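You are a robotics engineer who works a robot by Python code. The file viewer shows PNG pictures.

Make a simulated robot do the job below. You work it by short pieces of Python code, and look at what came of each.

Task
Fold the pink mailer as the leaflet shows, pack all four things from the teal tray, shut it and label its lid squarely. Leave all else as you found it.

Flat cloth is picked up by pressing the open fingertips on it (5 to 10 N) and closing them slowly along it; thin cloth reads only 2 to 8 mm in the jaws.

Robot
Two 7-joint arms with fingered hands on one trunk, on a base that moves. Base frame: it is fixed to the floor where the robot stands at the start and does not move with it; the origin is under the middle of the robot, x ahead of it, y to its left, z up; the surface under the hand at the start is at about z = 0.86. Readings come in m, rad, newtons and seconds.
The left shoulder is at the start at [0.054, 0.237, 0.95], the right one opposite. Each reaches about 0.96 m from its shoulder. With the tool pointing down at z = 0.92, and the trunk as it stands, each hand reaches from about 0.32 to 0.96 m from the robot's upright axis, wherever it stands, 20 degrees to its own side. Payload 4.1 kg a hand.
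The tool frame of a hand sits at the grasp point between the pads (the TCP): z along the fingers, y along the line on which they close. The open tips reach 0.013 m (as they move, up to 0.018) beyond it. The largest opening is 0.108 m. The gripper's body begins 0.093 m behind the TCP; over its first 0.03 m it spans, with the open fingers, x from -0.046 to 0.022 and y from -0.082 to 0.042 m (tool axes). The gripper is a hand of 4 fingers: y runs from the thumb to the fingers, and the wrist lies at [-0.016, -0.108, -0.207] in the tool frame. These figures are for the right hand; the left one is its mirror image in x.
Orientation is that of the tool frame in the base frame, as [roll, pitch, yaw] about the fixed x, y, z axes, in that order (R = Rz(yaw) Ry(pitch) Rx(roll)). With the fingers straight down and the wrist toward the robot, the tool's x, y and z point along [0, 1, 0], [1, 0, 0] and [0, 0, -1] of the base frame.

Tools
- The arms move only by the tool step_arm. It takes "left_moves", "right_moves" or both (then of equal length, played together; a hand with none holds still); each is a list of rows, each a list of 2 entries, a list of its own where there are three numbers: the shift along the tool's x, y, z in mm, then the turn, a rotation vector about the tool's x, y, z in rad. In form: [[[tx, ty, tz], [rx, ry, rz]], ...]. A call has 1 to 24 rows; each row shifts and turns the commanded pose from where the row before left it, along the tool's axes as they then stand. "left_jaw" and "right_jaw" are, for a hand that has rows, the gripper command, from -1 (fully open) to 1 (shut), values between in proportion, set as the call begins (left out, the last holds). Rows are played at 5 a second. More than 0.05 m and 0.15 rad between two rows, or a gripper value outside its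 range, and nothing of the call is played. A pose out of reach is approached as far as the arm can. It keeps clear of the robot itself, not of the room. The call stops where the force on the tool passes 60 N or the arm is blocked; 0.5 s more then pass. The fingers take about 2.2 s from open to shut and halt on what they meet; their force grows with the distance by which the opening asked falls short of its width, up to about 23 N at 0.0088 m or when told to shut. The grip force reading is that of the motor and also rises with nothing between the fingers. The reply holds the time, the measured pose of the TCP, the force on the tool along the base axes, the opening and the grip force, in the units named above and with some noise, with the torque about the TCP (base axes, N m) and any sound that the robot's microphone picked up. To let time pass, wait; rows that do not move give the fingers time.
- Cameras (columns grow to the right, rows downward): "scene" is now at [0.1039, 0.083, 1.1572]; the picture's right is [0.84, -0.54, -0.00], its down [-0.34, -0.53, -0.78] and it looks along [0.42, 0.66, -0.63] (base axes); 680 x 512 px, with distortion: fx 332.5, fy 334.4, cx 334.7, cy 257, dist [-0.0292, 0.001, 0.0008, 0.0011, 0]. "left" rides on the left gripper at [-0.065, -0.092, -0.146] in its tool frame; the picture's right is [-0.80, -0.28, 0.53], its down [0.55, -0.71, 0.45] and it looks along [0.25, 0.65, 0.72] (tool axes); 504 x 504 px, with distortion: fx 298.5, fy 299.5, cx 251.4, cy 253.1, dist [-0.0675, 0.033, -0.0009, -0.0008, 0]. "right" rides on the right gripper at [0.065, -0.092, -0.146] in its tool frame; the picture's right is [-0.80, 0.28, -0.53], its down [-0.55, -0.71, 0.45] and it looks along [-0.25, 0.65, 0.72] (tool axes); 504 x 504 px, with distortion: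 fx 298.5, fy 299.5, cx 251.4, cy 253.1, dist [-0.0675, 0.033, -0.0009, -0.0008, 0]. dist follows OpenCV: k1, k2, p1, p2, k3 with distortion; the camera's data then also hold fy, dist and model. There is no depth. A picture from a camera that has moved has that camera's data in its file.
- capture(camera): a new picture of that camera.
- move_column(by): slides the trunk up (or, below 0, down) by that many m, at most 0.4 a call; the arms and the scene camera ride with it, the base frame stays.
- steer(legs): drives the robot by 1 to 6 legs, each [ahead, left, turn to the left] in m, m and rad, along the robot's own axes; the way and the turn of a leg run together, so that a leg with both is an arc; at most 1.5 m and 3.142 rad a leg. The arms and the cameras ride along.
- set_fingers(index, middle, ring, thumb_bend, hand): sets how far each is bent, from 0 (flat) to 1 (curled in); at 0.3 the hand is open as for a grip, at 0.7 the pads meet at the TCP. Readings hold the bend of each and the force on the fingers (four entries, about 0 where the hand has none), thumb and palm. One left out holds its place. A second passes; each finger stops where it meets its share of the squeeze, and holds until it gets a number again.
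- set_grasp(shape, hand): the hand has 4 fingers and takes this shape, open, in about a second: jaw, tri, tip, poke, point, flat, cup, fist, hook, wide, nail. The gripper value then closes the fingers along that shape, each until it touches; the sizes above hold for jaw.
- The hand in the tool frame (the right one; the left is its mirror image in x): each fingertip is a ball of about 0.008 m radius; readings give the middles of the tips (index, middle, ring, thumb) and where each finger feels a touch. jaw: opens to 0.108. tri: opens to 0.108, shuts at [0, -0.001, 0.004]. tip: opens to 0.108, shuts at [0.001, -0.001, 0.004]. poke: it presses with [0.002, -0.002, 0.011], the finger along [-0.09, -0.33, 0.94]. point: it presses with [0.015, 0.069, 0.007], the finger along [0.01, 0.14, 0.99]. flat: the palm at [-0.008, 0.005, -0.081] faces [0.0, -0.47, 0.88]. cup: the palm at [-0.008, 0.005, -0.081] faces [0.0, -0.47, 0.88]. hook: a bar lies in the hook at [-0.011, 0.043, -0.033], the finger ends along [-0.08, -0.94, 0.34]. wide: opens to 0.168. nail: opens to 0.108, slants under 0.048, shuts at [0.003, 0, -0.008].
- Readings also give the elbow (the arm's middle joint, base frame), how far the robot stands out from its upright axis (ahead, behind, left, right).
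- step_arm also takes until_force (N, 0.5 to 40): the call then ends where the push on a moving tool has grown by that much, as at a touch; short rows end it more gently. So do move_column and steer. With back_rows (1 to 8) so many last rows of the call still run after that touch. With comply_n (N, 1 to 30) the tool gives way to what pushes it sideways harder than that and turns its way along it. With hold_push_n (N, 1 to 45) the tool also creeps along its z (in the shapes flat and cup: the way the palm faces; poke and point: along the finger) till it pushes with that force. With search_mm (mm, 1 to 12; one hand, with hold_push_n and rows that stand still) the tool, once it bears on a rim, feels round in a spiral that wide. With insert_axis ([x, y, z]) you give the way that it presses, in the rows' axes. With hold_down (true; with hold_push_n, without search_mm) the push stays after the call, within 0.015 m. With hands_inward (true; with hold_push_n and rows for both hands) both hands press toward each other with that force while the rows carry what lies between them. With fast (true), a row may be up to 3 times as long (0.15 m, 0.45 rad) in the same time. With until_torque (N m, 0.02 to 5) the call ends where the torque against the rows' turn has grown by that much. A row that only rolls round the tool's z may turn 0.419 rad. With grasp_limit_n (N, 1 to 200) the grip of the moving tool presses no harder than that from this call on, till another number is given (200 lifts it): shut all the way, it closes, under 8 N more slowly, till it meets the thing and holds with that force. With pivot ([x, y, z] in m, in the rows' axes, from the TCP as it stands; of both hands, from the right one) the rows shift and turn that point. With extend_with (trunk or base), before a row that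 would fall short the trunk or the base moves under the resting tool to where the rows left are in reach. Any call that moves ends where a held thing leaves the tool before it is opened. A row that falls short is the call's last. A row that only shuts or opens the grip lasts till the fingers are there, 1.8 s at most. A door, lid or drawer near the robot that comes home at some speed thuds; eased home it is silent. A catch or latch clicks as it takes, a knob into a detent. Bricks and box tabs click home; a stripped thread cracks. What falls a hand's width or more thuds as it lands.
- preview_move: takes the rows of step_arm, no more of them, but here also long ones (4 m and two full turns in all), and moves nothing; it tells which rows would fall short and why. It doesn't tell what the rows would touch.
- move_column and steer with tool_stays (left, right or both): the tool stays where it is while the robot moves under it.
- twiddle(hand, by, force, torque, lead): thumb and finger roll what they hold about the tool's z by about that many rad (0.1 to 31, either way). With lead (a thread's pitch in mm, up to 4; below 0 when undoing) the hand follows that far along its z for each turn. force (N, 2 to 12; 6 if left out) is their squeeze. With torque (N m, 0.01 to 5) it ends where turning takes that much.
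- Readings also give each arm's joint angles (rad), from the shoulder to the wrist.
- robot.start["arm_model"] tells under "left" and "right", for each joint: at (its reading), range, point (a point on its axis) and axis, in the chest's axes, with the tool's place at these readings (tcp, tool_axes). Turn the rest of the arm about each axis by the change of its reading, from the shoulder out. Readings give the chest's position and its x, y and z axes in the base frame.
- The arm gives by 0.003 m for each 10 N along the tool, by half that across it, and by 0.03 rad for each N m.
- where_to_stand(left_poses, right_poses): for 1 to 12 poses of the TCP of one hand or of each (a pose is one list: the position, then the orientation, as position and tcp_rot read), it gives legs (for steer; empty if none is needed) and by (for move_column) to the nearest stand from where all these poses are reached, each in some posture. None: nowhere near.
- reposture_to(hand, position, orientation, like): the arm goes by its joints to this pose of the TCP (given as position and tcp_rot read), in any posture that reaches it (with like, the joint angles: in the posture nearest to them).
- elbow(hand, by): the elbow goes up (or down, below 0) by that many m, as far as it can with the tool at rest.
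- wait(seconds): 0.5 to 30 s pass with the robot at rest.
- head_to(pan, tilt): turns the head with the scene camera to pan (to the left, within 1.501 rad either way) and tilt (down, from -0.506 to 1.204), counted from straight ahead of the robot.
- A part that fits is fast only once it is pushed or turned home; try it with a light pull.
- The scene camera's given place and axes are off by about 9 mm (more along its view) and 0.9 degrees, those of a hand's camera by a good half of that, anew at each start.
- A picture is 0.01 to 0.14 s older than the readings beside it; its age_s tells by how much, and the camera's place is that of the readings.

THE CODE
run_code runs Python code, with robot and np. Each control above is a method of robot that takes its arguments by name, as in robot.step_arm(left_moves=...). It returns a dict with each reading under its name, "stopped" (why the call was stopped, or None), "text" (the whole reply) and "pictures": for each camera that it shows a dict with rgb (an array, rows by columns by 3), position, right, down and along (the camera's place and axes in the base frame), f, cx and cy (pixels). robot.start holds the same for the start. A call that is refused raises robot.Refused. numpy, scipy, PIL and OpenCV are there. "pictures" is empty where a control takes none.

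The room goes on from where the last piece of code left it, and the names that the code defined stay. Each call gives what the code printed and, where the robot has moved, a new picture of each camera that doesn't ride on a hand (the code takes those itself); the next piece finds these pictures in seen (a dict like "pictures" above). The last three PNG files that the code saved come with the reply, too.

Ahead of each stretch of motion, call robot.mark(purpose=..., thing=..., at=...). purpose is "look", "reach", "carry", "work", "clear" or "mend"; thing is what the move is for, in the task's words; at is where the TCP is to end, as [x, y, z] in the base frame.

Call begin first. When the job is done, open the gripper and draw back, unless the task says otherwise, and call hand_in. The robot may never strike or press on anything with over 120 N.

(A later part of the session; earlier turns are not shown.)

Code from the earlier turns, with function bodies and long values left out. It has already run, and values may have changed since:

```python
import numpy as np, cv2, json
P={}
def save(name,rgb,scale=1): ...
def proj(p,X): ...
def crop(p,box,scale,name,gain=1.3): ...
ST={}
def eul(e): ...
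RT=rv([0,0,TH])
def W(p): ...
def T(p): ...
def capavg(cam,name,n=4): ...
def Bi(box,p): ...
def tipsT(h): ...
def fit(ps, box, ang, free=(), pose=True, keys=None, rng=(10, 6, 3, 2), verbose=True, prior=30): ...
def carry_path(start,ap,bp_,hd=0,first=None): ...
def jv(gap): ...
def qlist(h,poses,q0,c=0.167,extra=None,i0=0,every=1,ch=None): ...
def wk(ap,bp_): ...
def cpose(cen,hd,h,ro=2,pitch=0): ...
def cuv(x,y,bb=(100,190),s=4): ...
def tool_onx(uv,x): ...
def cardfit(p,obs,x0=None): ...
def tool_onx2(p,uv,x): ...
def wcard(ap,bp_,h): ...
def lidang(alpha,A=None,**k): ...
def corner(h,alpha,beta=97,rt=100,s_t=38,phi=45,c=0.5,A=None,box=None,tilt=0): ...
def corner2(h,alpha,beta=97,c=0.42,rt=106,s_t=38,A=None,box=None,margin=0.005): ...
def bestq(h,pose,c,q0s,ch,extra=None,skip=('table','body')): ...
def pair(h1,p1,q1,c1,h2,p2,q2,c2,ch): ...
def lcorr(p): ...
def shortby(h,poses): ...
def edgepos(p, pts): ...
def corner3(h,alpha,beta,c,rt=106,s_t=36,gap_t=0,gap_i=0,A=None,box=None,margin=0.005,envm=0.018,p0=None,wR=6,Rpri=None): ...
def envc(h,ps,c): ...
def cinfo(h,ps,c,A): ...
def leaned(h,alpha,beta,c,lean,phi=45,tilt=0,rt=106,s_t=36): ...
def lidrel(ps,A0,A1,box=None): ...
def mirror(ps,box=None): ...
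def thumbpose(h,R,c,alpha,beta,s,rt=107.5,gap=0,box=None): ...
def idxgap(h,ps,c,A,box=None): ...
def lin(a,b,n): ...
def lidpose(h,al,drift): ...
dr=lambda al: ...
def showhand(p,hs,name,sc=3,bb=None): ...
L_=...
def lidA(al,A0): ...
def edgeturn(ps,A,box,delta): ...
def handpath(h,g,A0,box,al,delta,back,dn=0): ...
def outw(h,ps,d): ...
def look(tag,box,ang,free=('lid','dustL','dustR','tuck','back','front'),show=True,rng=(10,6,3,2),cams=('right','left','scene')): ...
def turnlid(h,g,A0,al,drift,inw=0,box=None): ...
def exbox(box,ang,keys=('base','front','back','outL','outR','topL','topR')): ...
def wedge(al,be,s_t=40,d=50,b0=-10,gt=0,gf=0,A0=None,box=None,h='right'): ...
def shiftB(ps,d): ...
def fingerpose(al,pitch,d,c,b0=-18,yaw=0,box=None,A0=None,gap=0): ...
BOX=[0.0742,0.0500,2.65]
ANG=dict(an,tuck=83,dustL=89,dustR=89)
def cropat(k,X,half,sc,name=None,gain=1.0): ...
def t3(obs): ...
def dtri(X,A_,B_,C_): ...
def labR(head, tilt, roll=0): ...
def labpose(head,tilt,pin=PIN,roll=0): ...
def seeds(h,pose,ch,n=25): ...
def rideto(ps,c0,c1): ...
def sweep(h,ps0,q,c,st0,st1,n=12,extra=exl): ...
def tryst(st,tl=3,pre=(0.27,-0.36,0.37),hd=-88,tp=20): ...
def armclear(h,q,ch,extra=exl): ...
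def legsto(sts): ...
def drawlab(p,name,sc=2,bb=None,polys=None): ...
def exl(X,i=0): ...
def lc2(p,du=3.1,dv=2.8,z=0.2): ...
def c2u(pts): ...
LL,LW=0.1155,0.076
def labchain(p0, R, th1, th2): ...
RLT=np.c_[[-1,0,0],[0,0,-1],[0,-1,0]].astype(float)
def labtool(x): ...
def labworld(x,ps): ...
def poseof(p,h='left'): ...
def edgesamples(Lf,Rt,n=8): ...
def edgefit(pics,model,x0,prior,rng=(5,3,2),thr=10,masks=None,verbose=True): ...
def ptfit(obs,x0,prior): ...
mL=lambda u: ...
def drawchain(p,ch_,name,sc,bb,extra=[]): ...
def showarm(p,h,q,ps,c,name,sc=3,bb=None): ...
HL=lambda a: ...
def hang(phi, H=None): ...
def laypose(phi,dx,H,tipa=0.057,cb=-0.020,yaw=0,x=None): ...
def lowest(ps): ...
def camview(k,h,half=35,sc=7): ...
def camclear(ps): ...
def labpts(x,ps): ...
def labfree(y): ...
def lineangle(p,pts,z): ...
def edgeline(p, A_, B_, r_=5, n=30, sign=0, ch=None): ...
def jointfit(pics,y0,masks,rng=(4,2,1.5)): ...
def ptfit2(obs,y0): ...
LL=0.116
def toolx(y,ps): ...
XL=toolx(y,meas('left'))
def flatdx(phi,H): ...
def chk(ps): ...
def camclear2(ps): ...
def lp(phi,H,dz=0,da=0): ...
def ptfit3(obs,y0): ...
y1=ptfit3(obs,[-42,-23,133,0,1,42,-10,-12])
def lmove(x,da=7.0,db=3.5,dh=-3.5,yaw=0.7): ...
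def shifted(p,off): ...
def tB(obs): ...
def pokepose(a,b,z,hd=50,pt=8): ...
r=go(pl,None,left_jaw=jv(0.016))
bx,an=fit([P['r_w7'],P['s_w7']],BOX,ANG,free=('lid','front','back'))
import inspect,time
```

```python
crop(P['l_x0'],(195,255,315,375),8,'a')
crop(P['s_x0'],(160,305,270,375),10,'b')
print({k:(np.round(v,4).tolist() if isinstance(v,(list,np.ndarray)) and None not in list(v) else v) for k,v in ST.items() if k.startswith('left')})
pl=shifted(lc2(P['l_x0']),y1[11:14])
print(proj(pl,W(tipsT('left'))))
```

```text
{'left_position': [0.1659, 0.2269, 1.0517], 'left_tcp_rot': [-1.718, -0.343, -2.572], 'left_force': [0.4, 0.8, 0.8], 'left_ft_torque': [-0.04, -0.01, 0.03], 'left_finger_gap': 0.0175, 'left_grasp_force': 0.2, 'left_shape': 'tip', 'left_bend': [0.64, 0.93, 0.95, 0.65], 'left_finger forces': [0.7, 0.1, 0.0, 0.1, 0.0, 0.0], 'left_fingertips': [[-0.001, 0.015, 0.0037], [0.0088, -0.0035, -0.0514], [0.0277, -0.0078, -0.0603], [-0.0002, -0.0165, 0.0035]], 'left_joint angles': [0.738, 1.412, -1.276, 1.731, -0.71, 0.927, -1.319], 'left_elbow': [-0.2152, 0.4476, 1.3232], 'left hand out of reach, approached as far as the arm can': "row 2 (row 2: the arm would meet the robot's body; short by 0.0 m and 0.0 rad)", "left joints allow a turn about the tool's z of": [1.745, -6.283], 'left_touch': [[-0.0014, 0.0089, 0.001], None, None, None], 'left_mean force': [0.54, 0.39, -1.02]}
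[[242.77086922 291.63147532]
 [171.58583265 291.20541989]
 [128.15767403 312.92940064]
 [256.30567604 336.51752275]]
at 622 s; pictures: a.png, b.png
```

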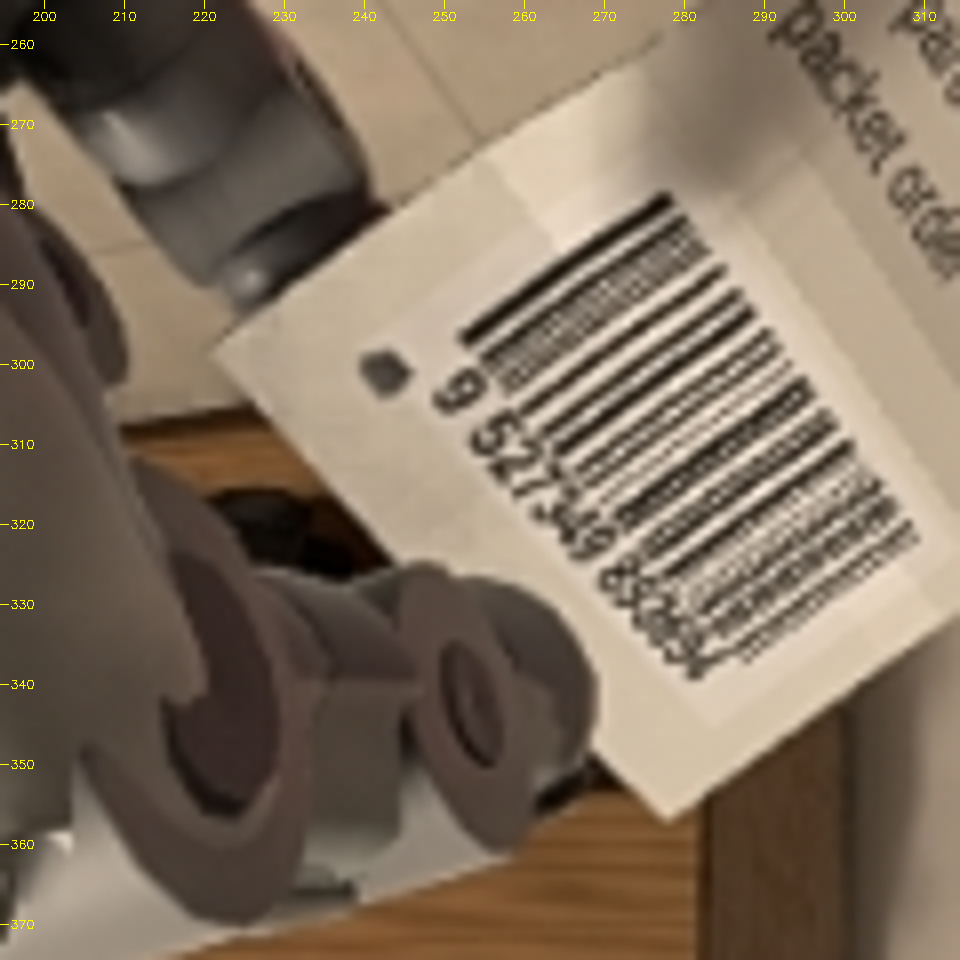

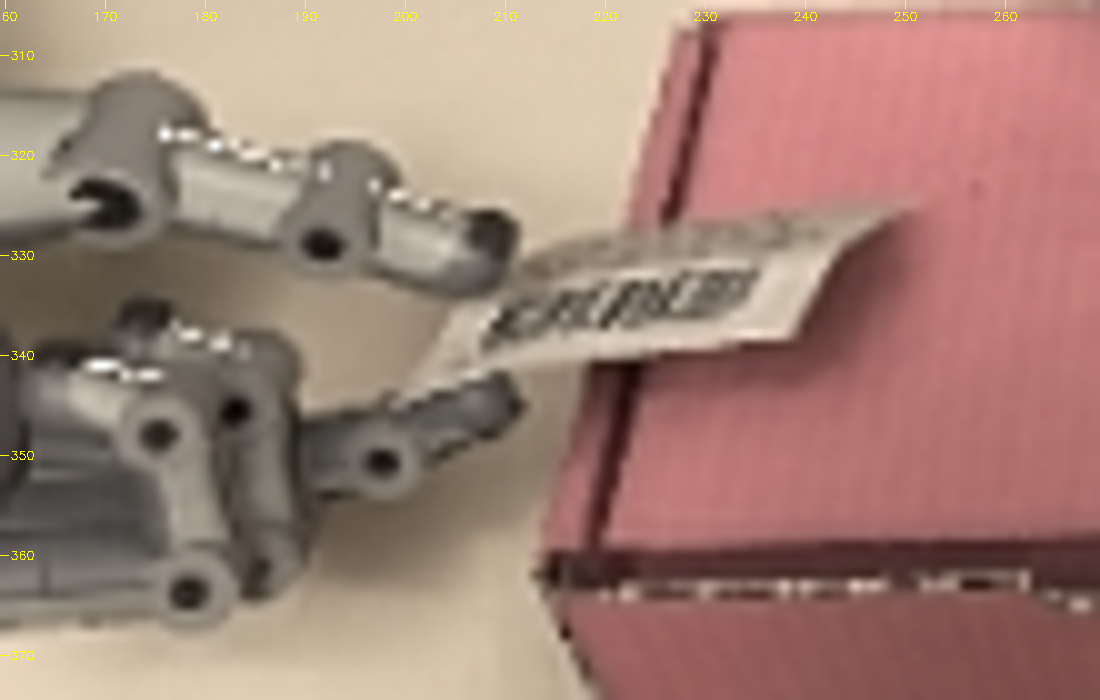

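```python
names=[k for k in P if '_w' in k or '_v' in k][-40:]
print(names)
for k in names:
    if k[0]!='r': continue
    s=P[k]['ST']; print(k,s.get('time'),'L',np.round(Bi(BOX,T(s['left_position']))*1000,1),s['left_force'],s['left_finger_gap'],s['left_finger forces'],'R',np.round(Bi(BOX,T(s['right_position']))*1000,1),s['right_force'],s['right_finger forces'])
import glob,os
print([k for k in ST if not k.startswith(('left','right'))])
```

```text
['s_w11', 'r_w11', 'r_w12', 's_w12', 'l_w12', 's_w12b', 'r_w13', 's_w13', 'r_w14', 's_w14', 'r_w15', 's_w15', 'r_w16', 's_w16', 'r_w17', 's_w17', 'r_w18', 's_w18', 'r_v0', 's_v0', 's_v1', 'l_v1', 's_v2', 'l_v2', 'l_v3', 's_v3', 'l_v4', 'l_v5', 'l_v6', 's_v6', 'l_v7', 's_v7', 'l_v8', 's_v8', 'r_w0', 'l_w0', 's_w0', 'r_w3', 's_w3', 's_w7']
r_w11 183.4 L [-49.6 151.7  14.3] [-0.5, 1.4, 2.5] 0.0767 [0.1, 1.8, 0.0, 0.0, 0.7, 0.0] R [-121.4   45.9   42.5] [0.0, -1.0, 0.2] [8.8, 3.2, 0.1, 0.0, 13.3, 0.0]
r_w12 229.4 L [-157.4  190.    73. ] [-2.2, 0.6, -0.4] 0.0544 [0.0, 1.5, 0.1, 0.1, 0.0, 0.0] R [-68.9   6.3  17.1] [1.9, 0.1, 9.5] [0.1, 10.3, 0.0, 0.0, 0.0, 0.0]
r_w13 232.2 L [-150.1  181.3   59.5] [-1.8, 0.7, -1.4] 0.0472 [0.0, 1.5, 0.1, 0.0, 2.9, 0.0] R [-67.5   5.7  19.3] [1.3, -0.9, 5.6] [0.0, 5.5, 0.0, 0.0, 0.0, 0.1]
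r_w14 235.7 L [-126.7  146.5   65.8] [-2.9, 1.8, 1.1] 0.056 [0.4, 0.0, 0.2, 0.1, 2.8, 0.0] R [-67.8   5.4  15.3] [0.5, -2.8, 13.3] [0.0, 13.1, 0.1, 0.0, 0.0, 0.1]
r_w15 239.9 L [-100.   118.3   88.6] [-5.0, 1.6, 49.6] 0.0605 [0.1, 0.0, 0.1, 0.1, 50.7, 0.1] R [-68.7   8.4  18. ] [3.3, 2.7, 16.0] [0.0, 15.4, 0.1, 0.0, 0.0, 0.1]
r_w16 241.4 L [-91.  104.6  88.3] [-0.9, 1.8, 0.8] 0.0666 [0.0, 0.0, 0.0, 0.0, 1.5, 0.0] R [-66.4   7.8  17.5] [0.6, 1.3, 15.1] [0.1, 14.8, 0.1, 0.1, 0.0, 0.1]
r_w17 244.6 L [-180.4  205.7   98.8] [0.5, 0.0, 0.0] 0.0563 [0.1, 0.0, 0.0, 0.1, 0.1, 0.0] R [-67.1   8.4  16.5] [-2.3, -1.8, 15.9] [0.0, 15.9, 0.0, 0.1, 0.0, 0.0]
r_w18 246.1 L [-149.1  175.4   88.5] [-0.6, -0.2, 1.1] 0.0556 [0.4, 0.1, 0.0, 0.1, 0.0, 0.0] R [-67.4   8.   16.4] [-2.4, -2.1, 16.0] [0.0, 15.7, 0.1, 0.0, 0.0, 0.0]
r_v0 571.3 L [ -3.9  96.4 352.8] [0.0, 0.7, 0.7] 0.0717 [0.0, 0.0, 0.1, 0.0, 0.1, 0.1] R [-44.4 -15.7 344.1] [0.6, 1.0, 0.4] [0.0, 0.1, 0.0, 0.0, 0.1, 0.1]
r_w0 606.4 L [-39.9   8.5 131.1] [-0.1, 0.4, 0.3] 0.0 [8.7, 0.0, 0.0, 0.0, 8.8, 0.0] R [ 48.3 -41.2 160.4] [0.2, 0.3, -0.1] [0.0, 0.0, 0.0, 0.0, 0.0, 0.0]
r_w3 613.7 L [-24.7   6.1 121.2] [0.8, -1.0, -0.5] 0.0 [9.2, 0.0, 0.0, 0.1, 9.4, 0.1] R [ 37.2 -25.4  99.7] [-0.1, 0.7, 0.1] [0.1, 0.1, 0.1, 0.0, 0.0, 0.0]
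['stopped', 'time', 'trunk travel left (down, up)', 'robot x, y, heading', 'stands out', 'chest position', 'chest axes', 'head pan, tilt', 'arm_model', 'stopped in row 7 (left hand)', 'stopped in row 4 (right hand)', 'stopped in row 9 (left hand)', 'stopped in row 6 (right hand)', 'stopped in row 5 (left hand)', 'stopped in row 3 (left hand)', 'stopped in row 11 (left hand)', 'stopped in row 6 (left hand)', 'heard', 'stopped in row 8 (left hand)', 'stopped in row 5 (right hand)', 'stopped in row 11 (right hand)', 'stopped in row 2 (right hand)']
at 622 s; pictures: none, as the robot has not moved
```

```python
L_=sorted([(P[k]['ST'].get('time'),k) for k in P if 'ST' in P[k] and (P[k]['ST'].get('time') or 0)>585])
for t,k in L_:
    s=P[k]['ST']; print(k,t,'L',np.round(Bi(BOX,T(s['left_position']))*1000,1),s['left_force'],s['left_finger_gap'],s['left_finger forces'],'R',np.round(Bi(BOX,T(s['right_position']))*1000,1),s['right_force'],s['right_finger forces'])
```

```text
Traceback (most recent call last):
  File "code410", line 1, in <module>
    L_=sorted([(P[k]['ST'].get('time'),k) for k in P if 'ST' in P[k] and (P[k]['ST'].get('time') or 0)>585])
                                                                          ^^^^^^^^^^^^^^
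AttributeError: 'NoneType' object has no attribute 'get'
at 622 s; pictures: none, as the robot has not moved
```

```python
L_=sorted([(P[k]['ST'].get('time'),k) for k in P if P[k].get('ST') and (P[k]['ST'].get('time') or 0)>585])
for t,k in L_:
    s=P[k]['ST']; print(k,t,'L',np.round(Bi(BOX,T(s['left_position']))*1000,1),s['left_force'],s['left_finger_gap'],s['left_finger forces'],'R',np.round(Bi(BOX,T(s['right_position']))*1000,1),s['right_force'],s['right_finger forces'])
```

```text
l_v3 585.6 L [ 196.1 -512.    75.2] [0.9, -0.2, -0.6] 0.0366 [0.1, 0.0, 0.1, 0.1, 0.0, 0.0] R [-189.1 -669.6   11. ] [-1.0, 0.0, 0.1] [0.1, 0.1, 0.0, 0.0, 0.0, 0.1]
s_v3 585.6 L [ 196.1 -512.    75.2] [0.9, -0.2, -0.6] 0.0366 [0.1, 0.0, 0.1, 0.1, 0.0, 0.0] R [-189.1 -669.6   11. ] [-1.0, 0.0, 0.1] [0.1, 0.1, 0.0, 0.0, 0.0, 0.1]
l_v4 587.8 L [ 195.6 -563.8   75.1] [0.4, 0.0, 0.6] 0.0366 [0.1, 0.1, 0.0, 0.0, 0.1, 0.0] R [-190.6 -669.    10.8] [0.4, 0.4, 0.5] [0.1, 0.1, 0.0, 0.0, 0.0, 0.1]
l_v5 590.9 L [ 195.5 -564.2   74.2] [-0.6, -0.9, 0.5] 0.0 [8.0, 0.1, 0.0, 0.0, 8.4, 0.0] R [-190.7 -669.2   10.8] [0.8, 0.6, 1.2] [0.0, 0.0, 0.1, 0.1, 0.0, 0.1]
l_v6 592.4 L [ 193.6 -563.1   90.3] [-0.4, 1.0, -0.2] 0.0 [8.8, 0.0, 0.0, 0.0, 9.0, 0.1] R [-190.5 -669.    10.8] [0.1, -0.5, 1.0] [0.0, 0.0, 0.0, 0.0, 0.0, 0.0]
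s_v6 592.4 L [ 193.6 -563.1   90.3] [-0.4, 1.0, -0.2] 0.0 [8.8, 0.0, 0.0, 0.0, 9.0, 0.1] R [-190.5 -669.    10.8] [0.1, -0.5, 1.0] [0.0, 0.0, 0.0, 0.0, 0.0, 0.0]
l_v7 595.7 L [ 176.6 -427.6  374.5] [-0.2, -0.3, 0.5] 0.0 [9.0, 0.1, 0.1, 0.0, 9.1, 0.0] R [-190.6 -668.7   11.1] [-1.1, 1.0, -0.4] [0.0, 0.0, 0.0, 0.0, 0.0, 0.0]
s_v7 595.7 L [ 176.6 -427.6  374.5] [-0.2, -0.3, 0.5] 0.0 [9.0, 0.1, 0.1, 0.0, 9.1, 0.0] R [-190.6 -668.7   11.1] [-1.1, 1.0, -0.4] [0.0, 0.0, 0.0, 0.0, 0.0, 0.0]
l_v8 599.6 L [-44.5 -17.8 374.5] [-0.1, -0.3, 0.0] 0.0 [8.9, 0.0, 0.1, 0.0, 8.9, 0.1] R [-247.5 -408.6   11. ] [-1.0, 0.3, 0.7] [0.0, 0.0, 0.0, 0.0, 0.0, 0.1]
s_v8 599.6 L [-44.5 -17.8 374.5] [-0.1, -0.3, 0.0] 0.0 [8.9, 0.0, 0.1, 0.0, 8.9, 0.1] R [-247.5 -408.6   11. ] [-1.0, 0.3, 0.7] [0.0, 0.0, 0.0, 0.0, 0.0, 0.1]
l_w0 606.4 L [-39.9   8.5 131.1] [-0.1, 0.4, 0.3] 0.0 [8.7, 0.0, 0.0, 0.0, 8.8, 0.0] R [ 48.3 -41.2 160.4] [0.2, 0.3, -0.1] [0.0, 0.0, 0.0, 0.0, 0.0, 0.0]
r_w0 606.4 L [-39.9   8.5 131.1] [-0.1, 0.4, 0.3] 0.0 [8.7, 0.0, 0.0, 0.0, 8.8, 0.0] R [ 48.3 -41.2 160.4] [0.2, 0.3, -0.1] [0.0, 0.0, 0.0, 0.0, 0.0, 0.0]
s_w0 606.4 L [-39.9   8.5 131.1] [-0.1, 0.4, 0.3] 0.0 [8.7, 0.0, 0.0, 0.0, 8.8, 0.0] R [ 48.3 -41.2 160.4] [0.2, 0.3, -0.1] [0.0, 0.0, 0.0, 0.0, 0.0, 0.0]
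l_w1 609.5 L [-33.2   2.7 124.4] [-0.2, -0.3, 0.3] 0.0 [8.6, 0.0, 0.1, 0.0, 8.8, 0.0] R [ 47.9 -40.8 161. ] [-0.3, -0.6, 0.7] [0.1, 0.1, 0.0, 0.0, 0.0, 0.0]
r_w1 609.5 L [-33.2   2.7 124.4] [-0.2, -0.3, 0.3] 0.0 [8.6, 0.0, 0.1, 0.0, 8.8, 0.0] R [ 47.9 -40.8 161. ] [-0.3, -0.6, 0.7] [0.1, 0.1, 0.0, 0.0, 0.0, 0.0]
s_w1 609.5 L [-33.2   2.7 124.4] [-0.2, -0.3, 0.3] 0.0 [8.6, 0.0, 0.1, 0.0, 8.8, 0.0] R [ 47.9 -40.8 161. ] [-0.3, -0.6, 0.7] [0.1, 0.1, 0.0, 0.0, 0.0, 0.0]
l_w2 612.0 L [-25.    6.3 121.3] [-1.5, -0.2, -0.2] 0.0 [9.3, 0.1, 0.1, 0.0, 9.1, 0.1] R [ 30.8 -22.1  87.3] [0.2, 0.2, 1.0] [1.1, 0.0, 0.1, 0.0, 0.7, 0.1]
r_w2 612.0 L [-25.    6.3 121.3] [-1.5, -0.2, -0.2] 0.0 [9.3, 0.1, 0.1, 0.0, 9.1, 0.1] R [ 30.8 -22.1  87.3] [0.2, 0.2, 1.0] [1.1, 0.0, 0.1, 0.0, 0.7, 0.1]
s_w2 612.0 L [-25.    6.3 121.3] [-1.5, -0.2, -0.2] 0.0 [9.3, 0.1, 0.1, 0.0, 9.1, 0.1] R [ 30.8 -22.1  87.3] [0.2, 0.2, 1.0] [1.1, 0.0, 0.1, 0.0, 0.7, 0.1]
l_w3 613.7 L [-24.7   6.1 121.2] [0.8, -1.0, -0.5] 0.0 [9.2, 0.0, 0.0, 0.1, 9.4, 0.1] R [ 37.2 -25.4  99.7] [-0.1, 0.7, 0.1] [0.1, 0.1, 0.1, 0.0, 0.0, 0.0]
r_w3 613.7 L [-24.7   6.1 121.2] [0.8, -1.0, -0.5] 0.0 [9.2, 0.0, 0.0, 0.1, 9.4, 0.1] R [ 37.2 -25.4  99.7] [-0.1, 0.7, 0.1] [0.1, 0.1, 0.1, 0.0, 0.0, 0.0]
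s_w3 613.7 L [-24.7   6.1 121.2] [0.8, -1.0, -0.5] 0.0 [9.2, 0.0, 0.0, 0.1, 9.4, 0.1] R [ 37.2 -25.4  99.7] [-0.1, 0.7, 0.1] [0.1, 0.1, 0.1, 0.0, 0.0, 0.0]
l_w4 615.0 L [-24.6   6.  121.4] [0.0, 0.7, -0.3] 0.0 [5.4, 0.0, 0.1, 0.1, 4.6, 0.0] R [ 37.  -25.9  99.3] [-0.2, 0.8, -0.2] [0.0, 0.0, 0.1, 0.0, 0.0, 0.0]
r_w4 615.0 L [-24.6   6.  121.4] [0.0, 0.7, -0.3] 0.0 [5.4, 0.0, 0.1, 0.1, 4.6, 0.0] R [ 37.  -25.9  99.3] [-0.2, 0.8, -0.2] [0.0, 0.0, 0.1, 0.0, 0.0, 0.0]
s_w4 615.0 L [-24.6   6.  121.4] [0.0, 0.7, -0.3] 0.0 [5.4, 0.0, 0.1, 0.1, 4.6, 0.0] R [ 37.  -25.9  99.3] [-0.2, 0.8, -0.2] [0.0, 0.0, 0.1, 0.0, 0.0, 0.0]
l_w5 616.3 L [-24.5   6.1 121.4] [0.7, 1.6, -0.1] 0.0 [4.3, 0.0, 0.0, 0.0, 4.0, 0.0] R [ 40.2 -25.3  88.3] [0.0, -0.1, 0.3] [0.3, 0.0, 0.0, 0.1, 0.0, 0.0]
r_w5 616.3 L [-24.5   6.1 121.4] [0.7, 1.6, -0.1] 0.0 [4.3, 0.0, 0.0, 0.0, 4.0, 0.0] R [ 40.2 -25.3  88.3] [0.0, -0.1, 0.3] [0.3, 0.0, 0.0, 0.1, 0.0, 0.0]
s_w5 616.3 L [-24.5   6.1 121.4] [0.7, 1.6, -0.1] 0.0 [4.3, 0.0, 0.0, 0.0, 4.0, 0.0] R [ 40.2 -25.3  88.3] [0.0, -0.1, 0.3] [0.3, 0.0, 0.0, 0.1, 0.0, 0.0]
l_w6 617.8 L [-24.6   5.9 121.4] [0.1, 0.4, -0.7] 0.0 [4.3, 0.0, 0.0, 0.0, 4.1, 0.1] R [ 40.4 -25.4  85.7] [-0.5, -0.7, 3.0] [3.8, 0.0, 0.0, 0.1, 0.0, 0.1]
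r_w6 617.8 L [-24.6   5.9 121.4] [0.1, 0.4, -0.7] 0.0 [4.3, 0.0, 0.0, 0.0, 4.1, 0.1] R [ 40.4 -25.4  85.7] [-0.5, -0.7, 3.0] [3.8, 0.0, 0.0, 0.1, 0.0, 0.1]
s_w6 617.8 L [-24.6   5.9 121.4] [0.1, 0.4, -0.7] 0.0 [4.3, 0.0, 0.0, 0.0, 4.1, 0.1] R [ 40.4 -25.4  85.7] [-0.5, -0.7, 3.0] [3.8, 0.0, 0.0, 0.1, 0.0, 0.1]
l_w7 622.1 L [-100.7  103.   190.7] [0.4, 0.8, 0.8] 0.0175 [0.7, 0.1, 0.0, 0.1, 0.0, 0.0] R [ 42.  -26.3  84. ] [0.2, 0.0, 1.4] [0.9, 0.0, 0.0, 0.0, 0.0, 0.0]
l_x0 622.1 L [-100.7  103.   190.7] [0.4, 0.8, 0.8] 0.0175 [0.7, 0.1, 0.0, 0.1, 0.0, 0.0] R [ 42.  -26.3  84. ] [0.2, 0.0, 1.4] [0.9, 0.0, 0.0, 0.0, 0.0, 0.0]
r_w7 622.1 L [-100.7  103.   190.7] [0.4, 0.8, 0.8] 0.0175 [0.7, 0.1, 0.0, 0.1, 0.0, 0.0] R [ 42.  -26.3  84. ] [0.2, 0.0, 1.4] [0.9, 0.0, 0.0, 0.0, 0.0, 0.0]
r_x0 622.1 L [-100.7  103.   190.7] [0.4, 0.8, 0.8] 0.0175 [0.7, 0.1, 0.0, 0.1, 0.0, 0.0] R [ 42.  -26.3  84. ] [0.2, 0.0, 1.4] [0.9, 0.0, 0.0, 0.0, 0.0, 0.0]
s_w7 622.1 L [-100.7  103.   190.7] [0.4, 0.8, 0.8] 0.0175 [0.7, 0.1, 0.0, 0.1, 0.0, 0.0] R [ 42.  -26.3  84. ] [0.2, 0.0, 1.4] [0.9, 0.0, 0.0, 0.0, 0.0, 0.0]
s_x0 622.1 L [-100.7  103.   190.7] [0.4, 0.8, 0.8] 0.0175 [0.7, 0.1, 0.0, 0.1, 0.0, 0.0] R [ 42.  -26.3  84. ] [0.2, 0.0, 1.4] [0.9, 0.0, 0.0, 0.0, 0.0, 0.0]
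at 622 s; pictures: none, as the robot has not moved
```

```python
ims=[crop(P[k],(205,295,335,385),5,None) for k in('s_w0','s_w5','s_w6','s_x0')]
save('a',np.vstack([np.hstack(ims[:2]),np.hstack(ims[2:])]))
ims=[np.clip(P[k]['rgb']*1.2,0,255) for k in('r_w5','r_w6','r_x0','l_w6')]
save('b',np.vstack([np.hstack(ims[:2]),np.hstack(ims[2:])]),1.5)
crop(P['l_x0'],(255,90,385,250),7,'c')
for k in('r_w5','r_w6','r_x0'):
    s=P[k]['ST']; p=T(s['right_position']); R=RT.T@eul(s['right_tcp_rot']); print(k,np.round(Bi(BOX,p+R@np.array(s['right_fingertips'][0]))*1000,1),s['right_fingertips'][0],s['right_touch'],s['right_bend'])
```

```text
r_w5 [ 37.4 -25.1  85.6] [0.0025, -0.0005, 0.003] None [0.71, 0.93, 0.95, 1.0]
r_w6 [ 36.6 -26.7  83.5] [0.0025, -0.0022, 0.003] [[0.0065, 0.0019, 0.0115], None, None, None] [0.71, 0.93, 0.95, 1.0]
r_x0 [ 36.8 -27.1  82.5] [0.0039, -0.0028, 0.0025] [[0.0065, 0.0008, 0.0107], None, None, None] [0.72, 0.93, 0.95, 1.0]
at 622 s; pictures: a.png, b.png, c.png
```

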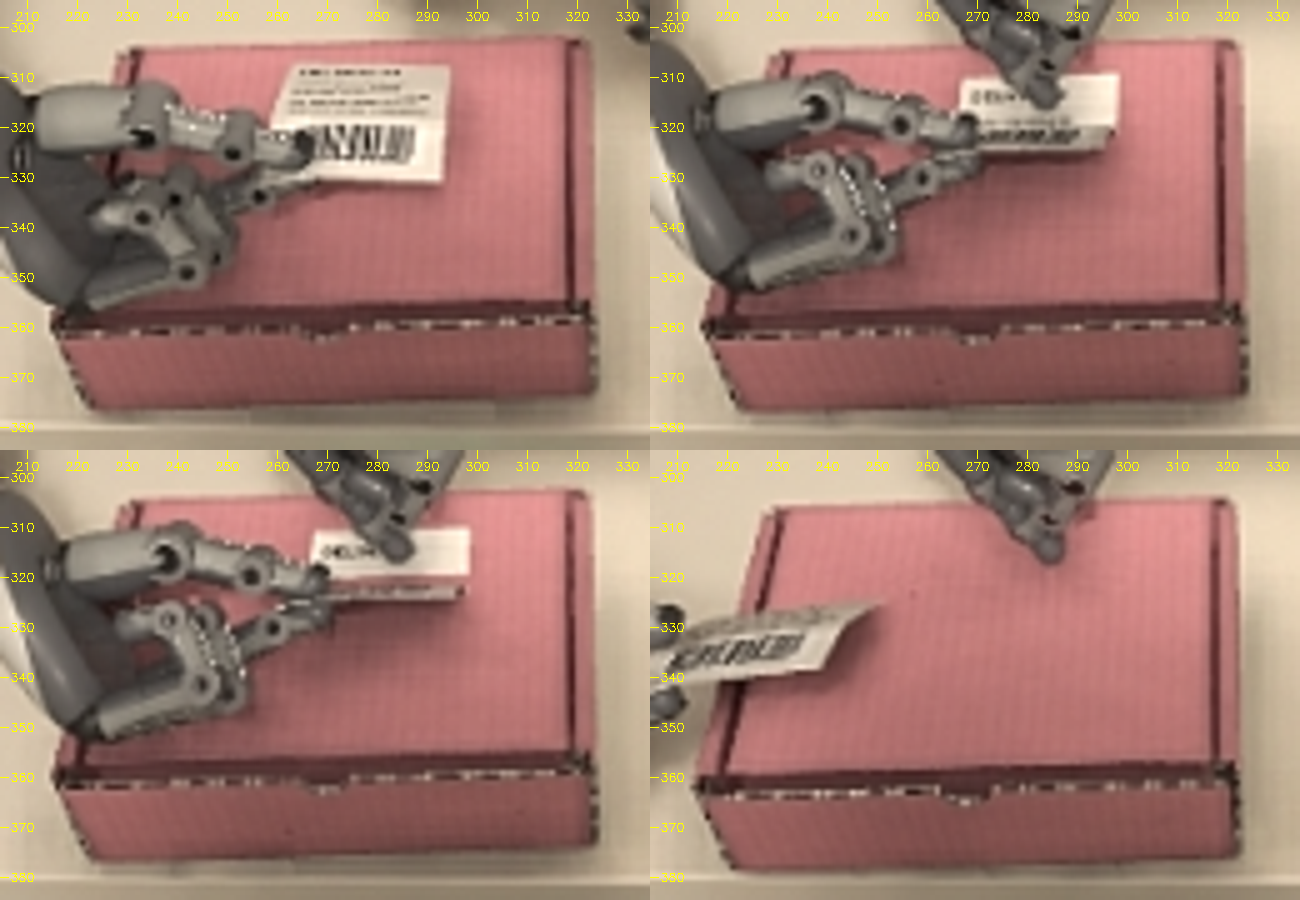

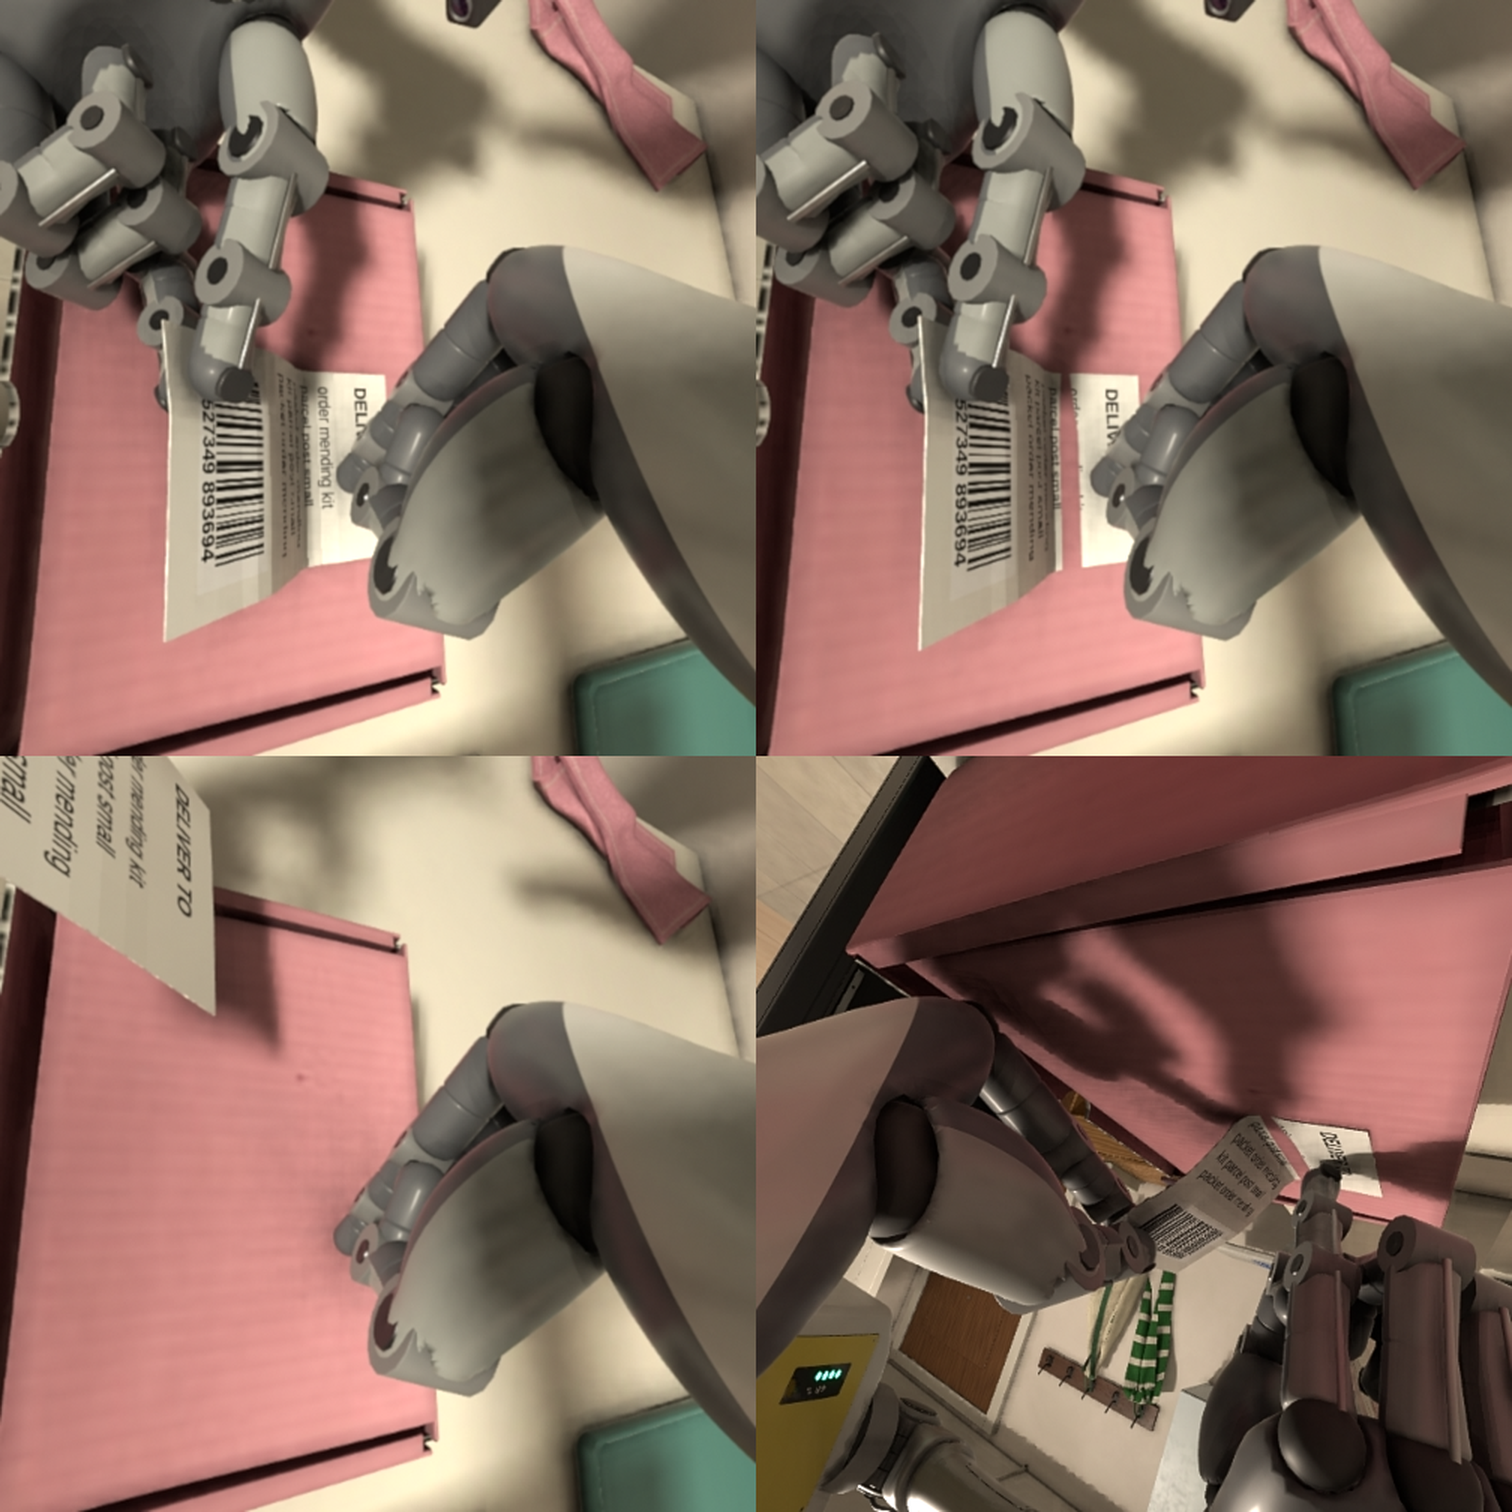

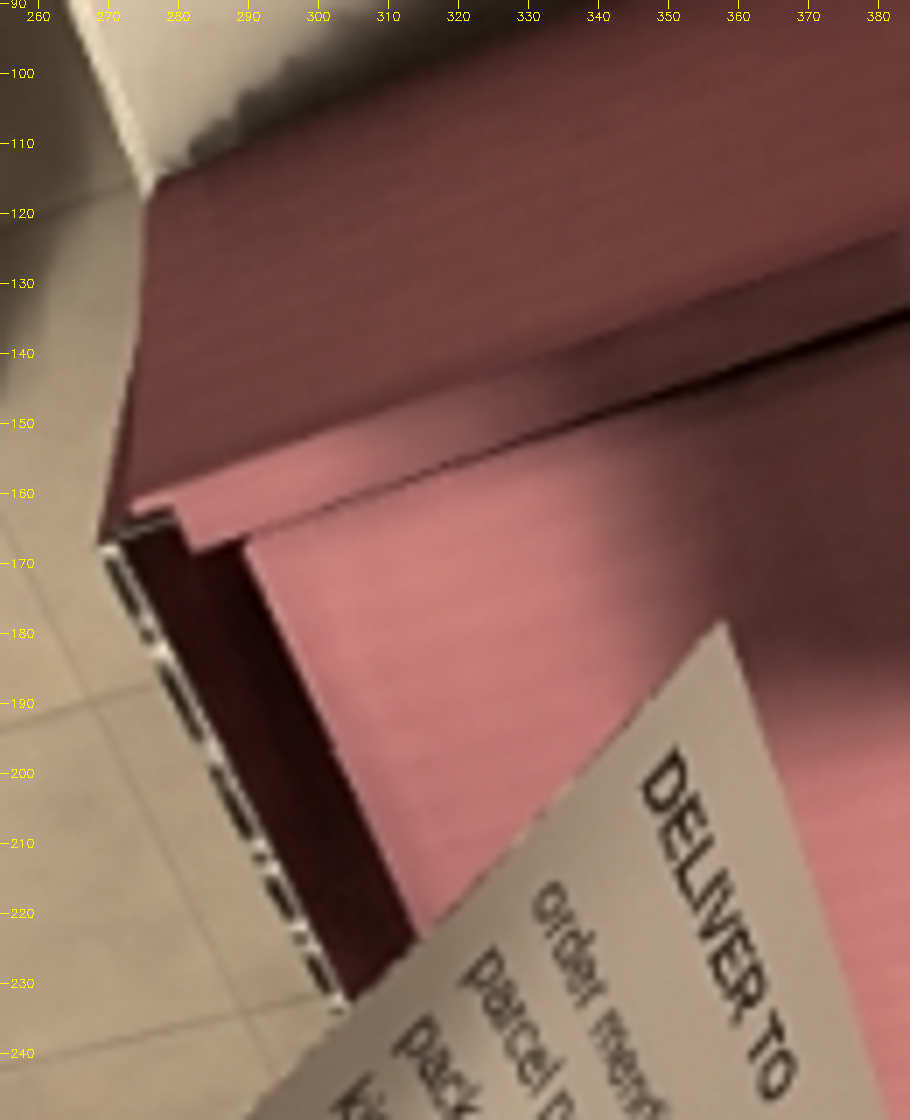

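```python
ims=[crop(P['l_w%d'%i],(235,195,435,365),3,None,1.25) for i in(0,1,2,3,5,6)]
save('a',np.vstack([np.hstack(ims[:3]),np.hstack(ims[3:])]))
ims=[crop(P['r_w%d'%i],(80,170,330,470),2,None,1.1) for i in(0,1,2,3,5,6)]
save('b',np.vstack([np.hstack(ims[:3]),np.hstack(ims[3:])]))
L_=sorted([(P[k]['ST'].get('time'),k) for k in P if P[k].get('ST') and 535<(P[k]['ST'].get('time') or 0)<572])
t0=0
for t,k in L_:
    if t==t0: continue
    t0=t; s=P[k]['ST']; print(k,t,'L',np.round(Bi(BOX,T(s['left_position']))*1000,1),s['left_force'],s['left_finger forces'],'R',np.round(Bi(BOX,T(s['right_position']))*1000,1),s['right_force'],s['right_finger forces'])
```

```text
l_z1 536.3 L [ 74.5 102.2 261.4] [-1.0, 0.8, -0.4] [0.0, 0.0, 0.1, 0.0, 0.0, 0.0] R [ 87.4 -97.5 179. ] [-0.2, -0.4, 0.6] [0.0, 0.0, 0.0, 0.0, 0.1, 0.1]
l_m0 538.8 L [ 90.7 105.5 190.9] [1.0, -0.3, -0.2] [0.1, 0.1, 0.1, 0.0, 0.0, 0.1] R [ 87.7 -96.4 180.4] [0.6, 0.0, 0.1] [0.0, 0.1, 0.0, 0.1, 0.1, 0.0]
l_m1 542.7 L [ 81.7  82.6 190.2] [0.7, 1.0, -0.5] [1.2, 0.0, 0.0, 0.0, 1.5, 0.1] R [ 77.8 -83.8 190.7] [-0.6, -0.4, 0.1] [0.0, 0.1, 0.0, 0.0, 0.8, 0.0]
l_m2 545.0 L [ 49.2  83.  181.3] [-0.5, 1.5, 0.7] [0.7, 0.0, 0.0, 0.0, 1.3, 0.1] R [ 45.4 -82.5 180. ] [0.2, -0.1, 0.6] [0.8, 0.0, 0.0, 0.0, 0.6, 0.0]
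l_m3 547.6 L [ 73.3  85.9 179.9] [-0.7, 1.2, 0.2] [1.3, 0.0, 0.0, 0.0, 1.9, 0.1] R [ 73.3 -83.3 176.9] [0.1, -2.3, 2.1] [1.9, 0.0, 0.1, 0.0, 2.3, 0.0]
l_m4 549.5 L [ 52.6  85.  174.7] [-1.2, 3.5, 2.5] [1.7, 0.0, 0.0, 0.1, 3.1, 0.1] R [ 52.5 -83.6 171.5] [2.4, -3.3, 3.0] [2.7, 0.0, 0.0, 0.1, 2.9, 0.1]
l_m5 552.0 L [ 13.4  82.9 151.9] [-1.3, 1.8, 0.5] [0.3, 0.1, 0.0, 0.0, 2.8, 0.0] R [ 13.9 -83.9 148.7] [-0.5, -3.2, 3.1] [3.2, 0.0, 0.0, 0.0, 2.7, 0.1]
l_m6 556.5 L [ -4.9  95.7 128.1] [-0.3, 0.6, 2.2] [1.7, 0.1, 0.0, 0.0, 0.0, 0.0] R [-28.6 -15.9 141.6] [-0.1, 0.4, 0.4] [0.1, 0.0, 0.0, 0.1, 0.0, 0.0]
l_m7 558.4 L [ -5.   95.5 127.9] [-0.7, 0.8, 0.1] [0.1, 0.0, 0.1, 0.0, 0.1, 0.0] R [-28.5 -16.4 133.1] [1.1, -0.3, 3.4] [1.6, 2.2, 0.1, 0.1, 1.9, 0.0]
l_m8 560.5 L [ -5.2  96.  128.2] [-0.6, -0.1, 0.3] [0.0, 0.0, 0.0, 0.0, 0.0, 0.0] R [-36.7 -15.7 107.3] [-1.7, 0.0, 2.1] [0.1, 1.1, 0.7, 0.0, 1.3, 0.0]
l_m9 562.7 L [ -5.2  96.  128.2] [-1.4, 0.1, -0.4] [0.0, 0.0, 0.0, 0.1, 0.0, 0.0] R [-44.9 -15.5  92.6] [-0.3, 0.4, 2.9] [2.7, 0.0, 0.1, 0.0, 0.0, 0.0]
l_m10 568.0 L [ -5.1  96.  128.1] [0.6, 0.2, 0.8] [0.0, 0.0, 0.1, 0.1, 0.0, 0.0] R [-43.6 -15.8 118.8] [-0.4, -0.1, -0.6] [0.1, 0.1, 0.0, 0.0, 0.1, 0.1]
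r_v0 571.3 L [ -3.9  96.4 352.8] [0.0, 0.7, 0.7] [0.0, 0.0, 0.1, 0.0, 0.1, 0.1] R [-44.4 -15.7 344.1] [0.6, 1.0, 0.4] [0.0, 0.1, 0.0, 0.0, 0.1, 0.1]
at 622 s; pictures: a.png, b.png
```

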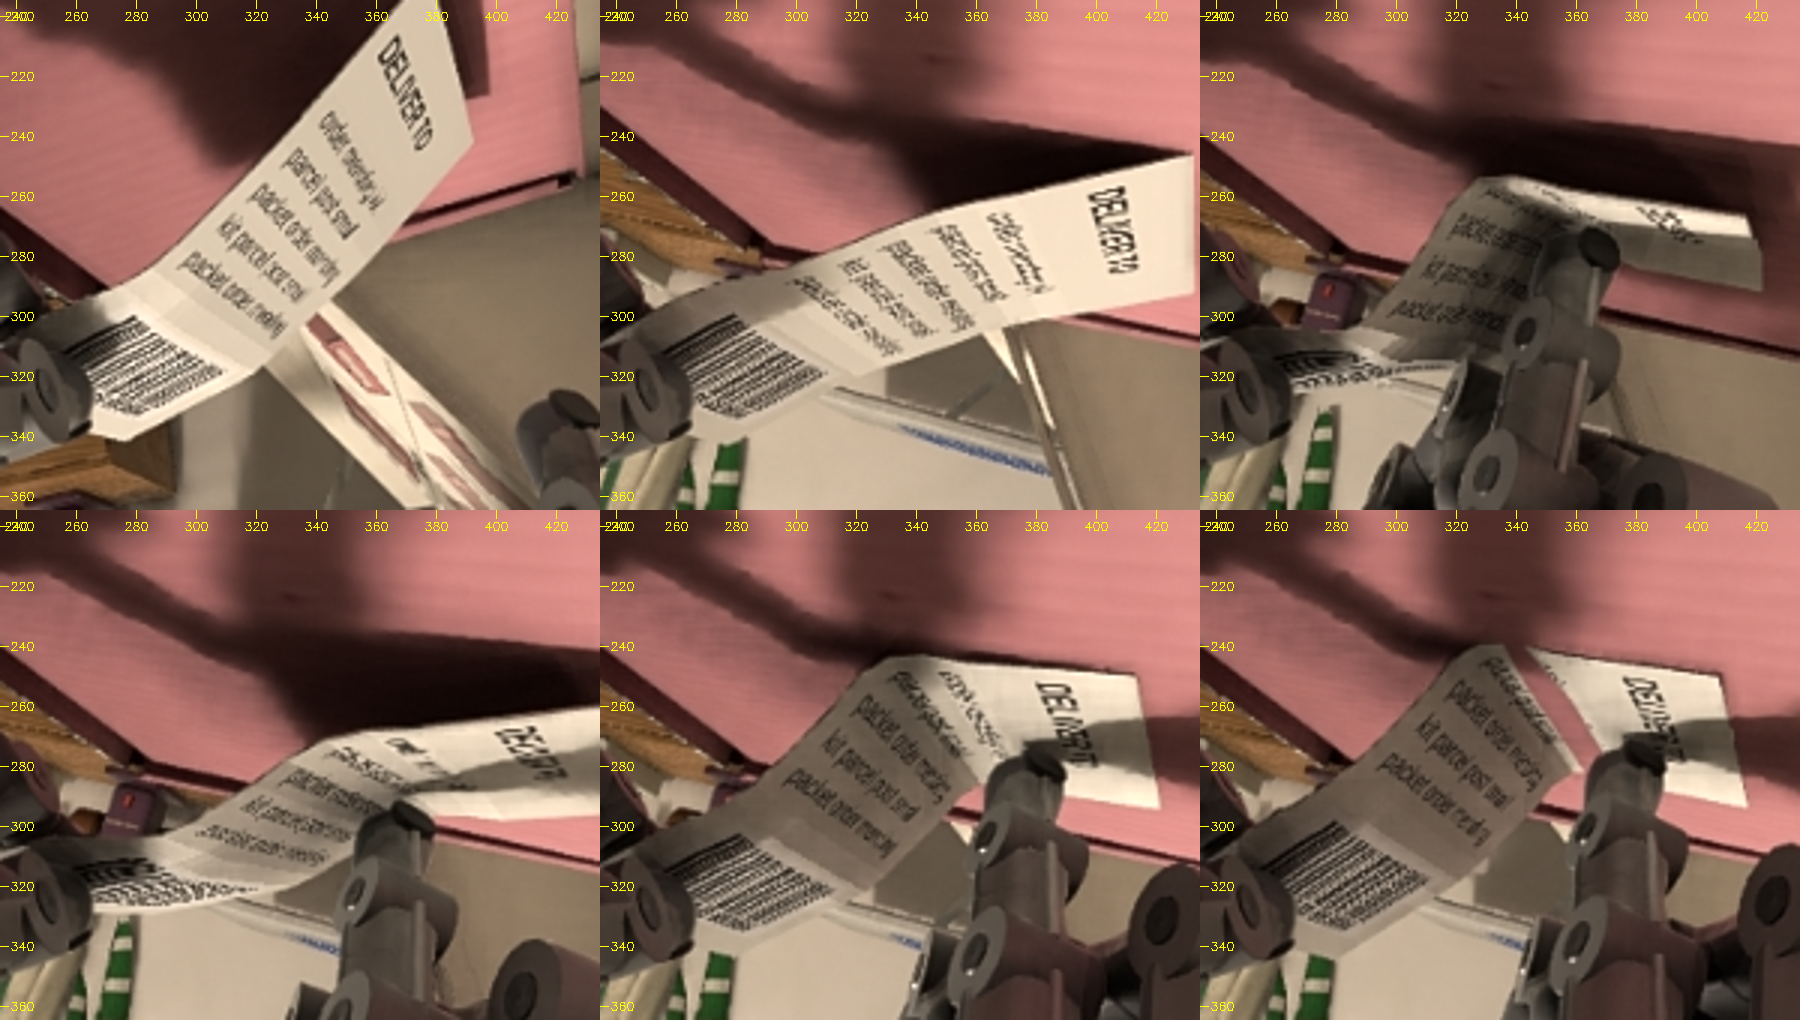

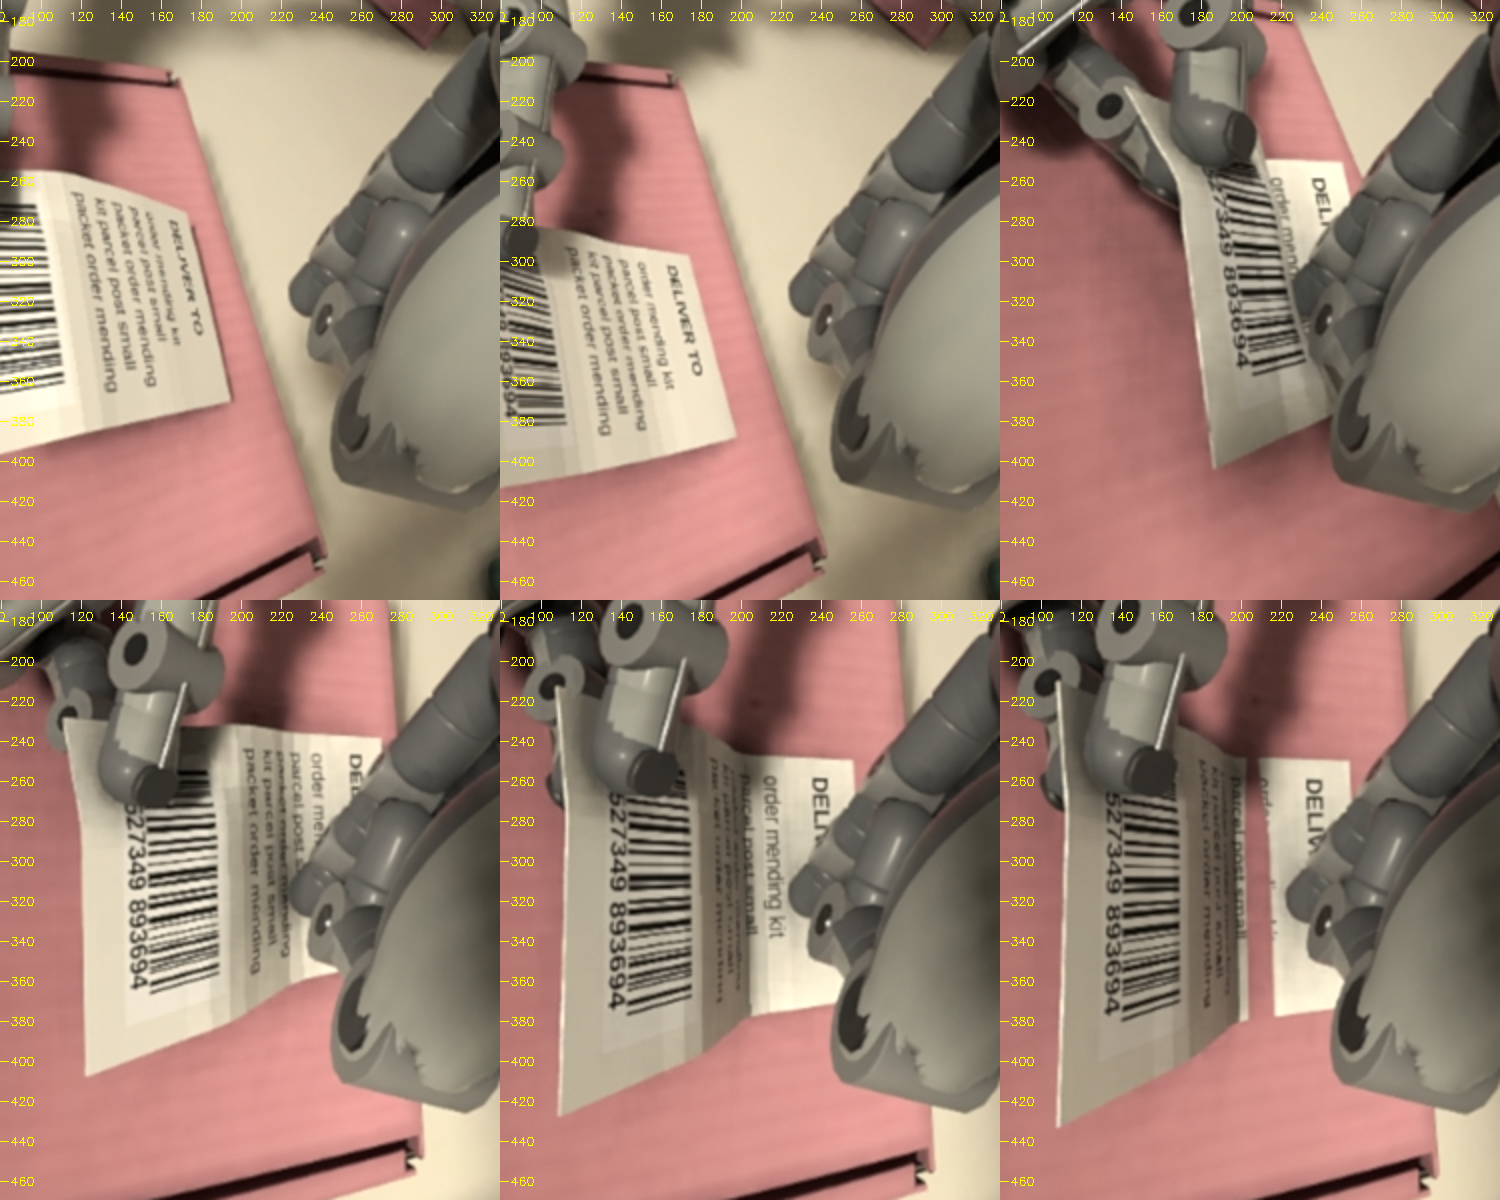

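```python
crop(P['l_x0'],(260,165,400,345),6,'a',1.25)
crop(P['r_x0'],(0,0,170,190),6,'b',1.15)
print(RLT, LL, LW)
```

```text
[[-1.  0.  0.]
 [ 0.  0. -1.]
 [ 0. -1.  0.]] 0.116 0.076
at 622 s; pictures: a.png, b.png
```

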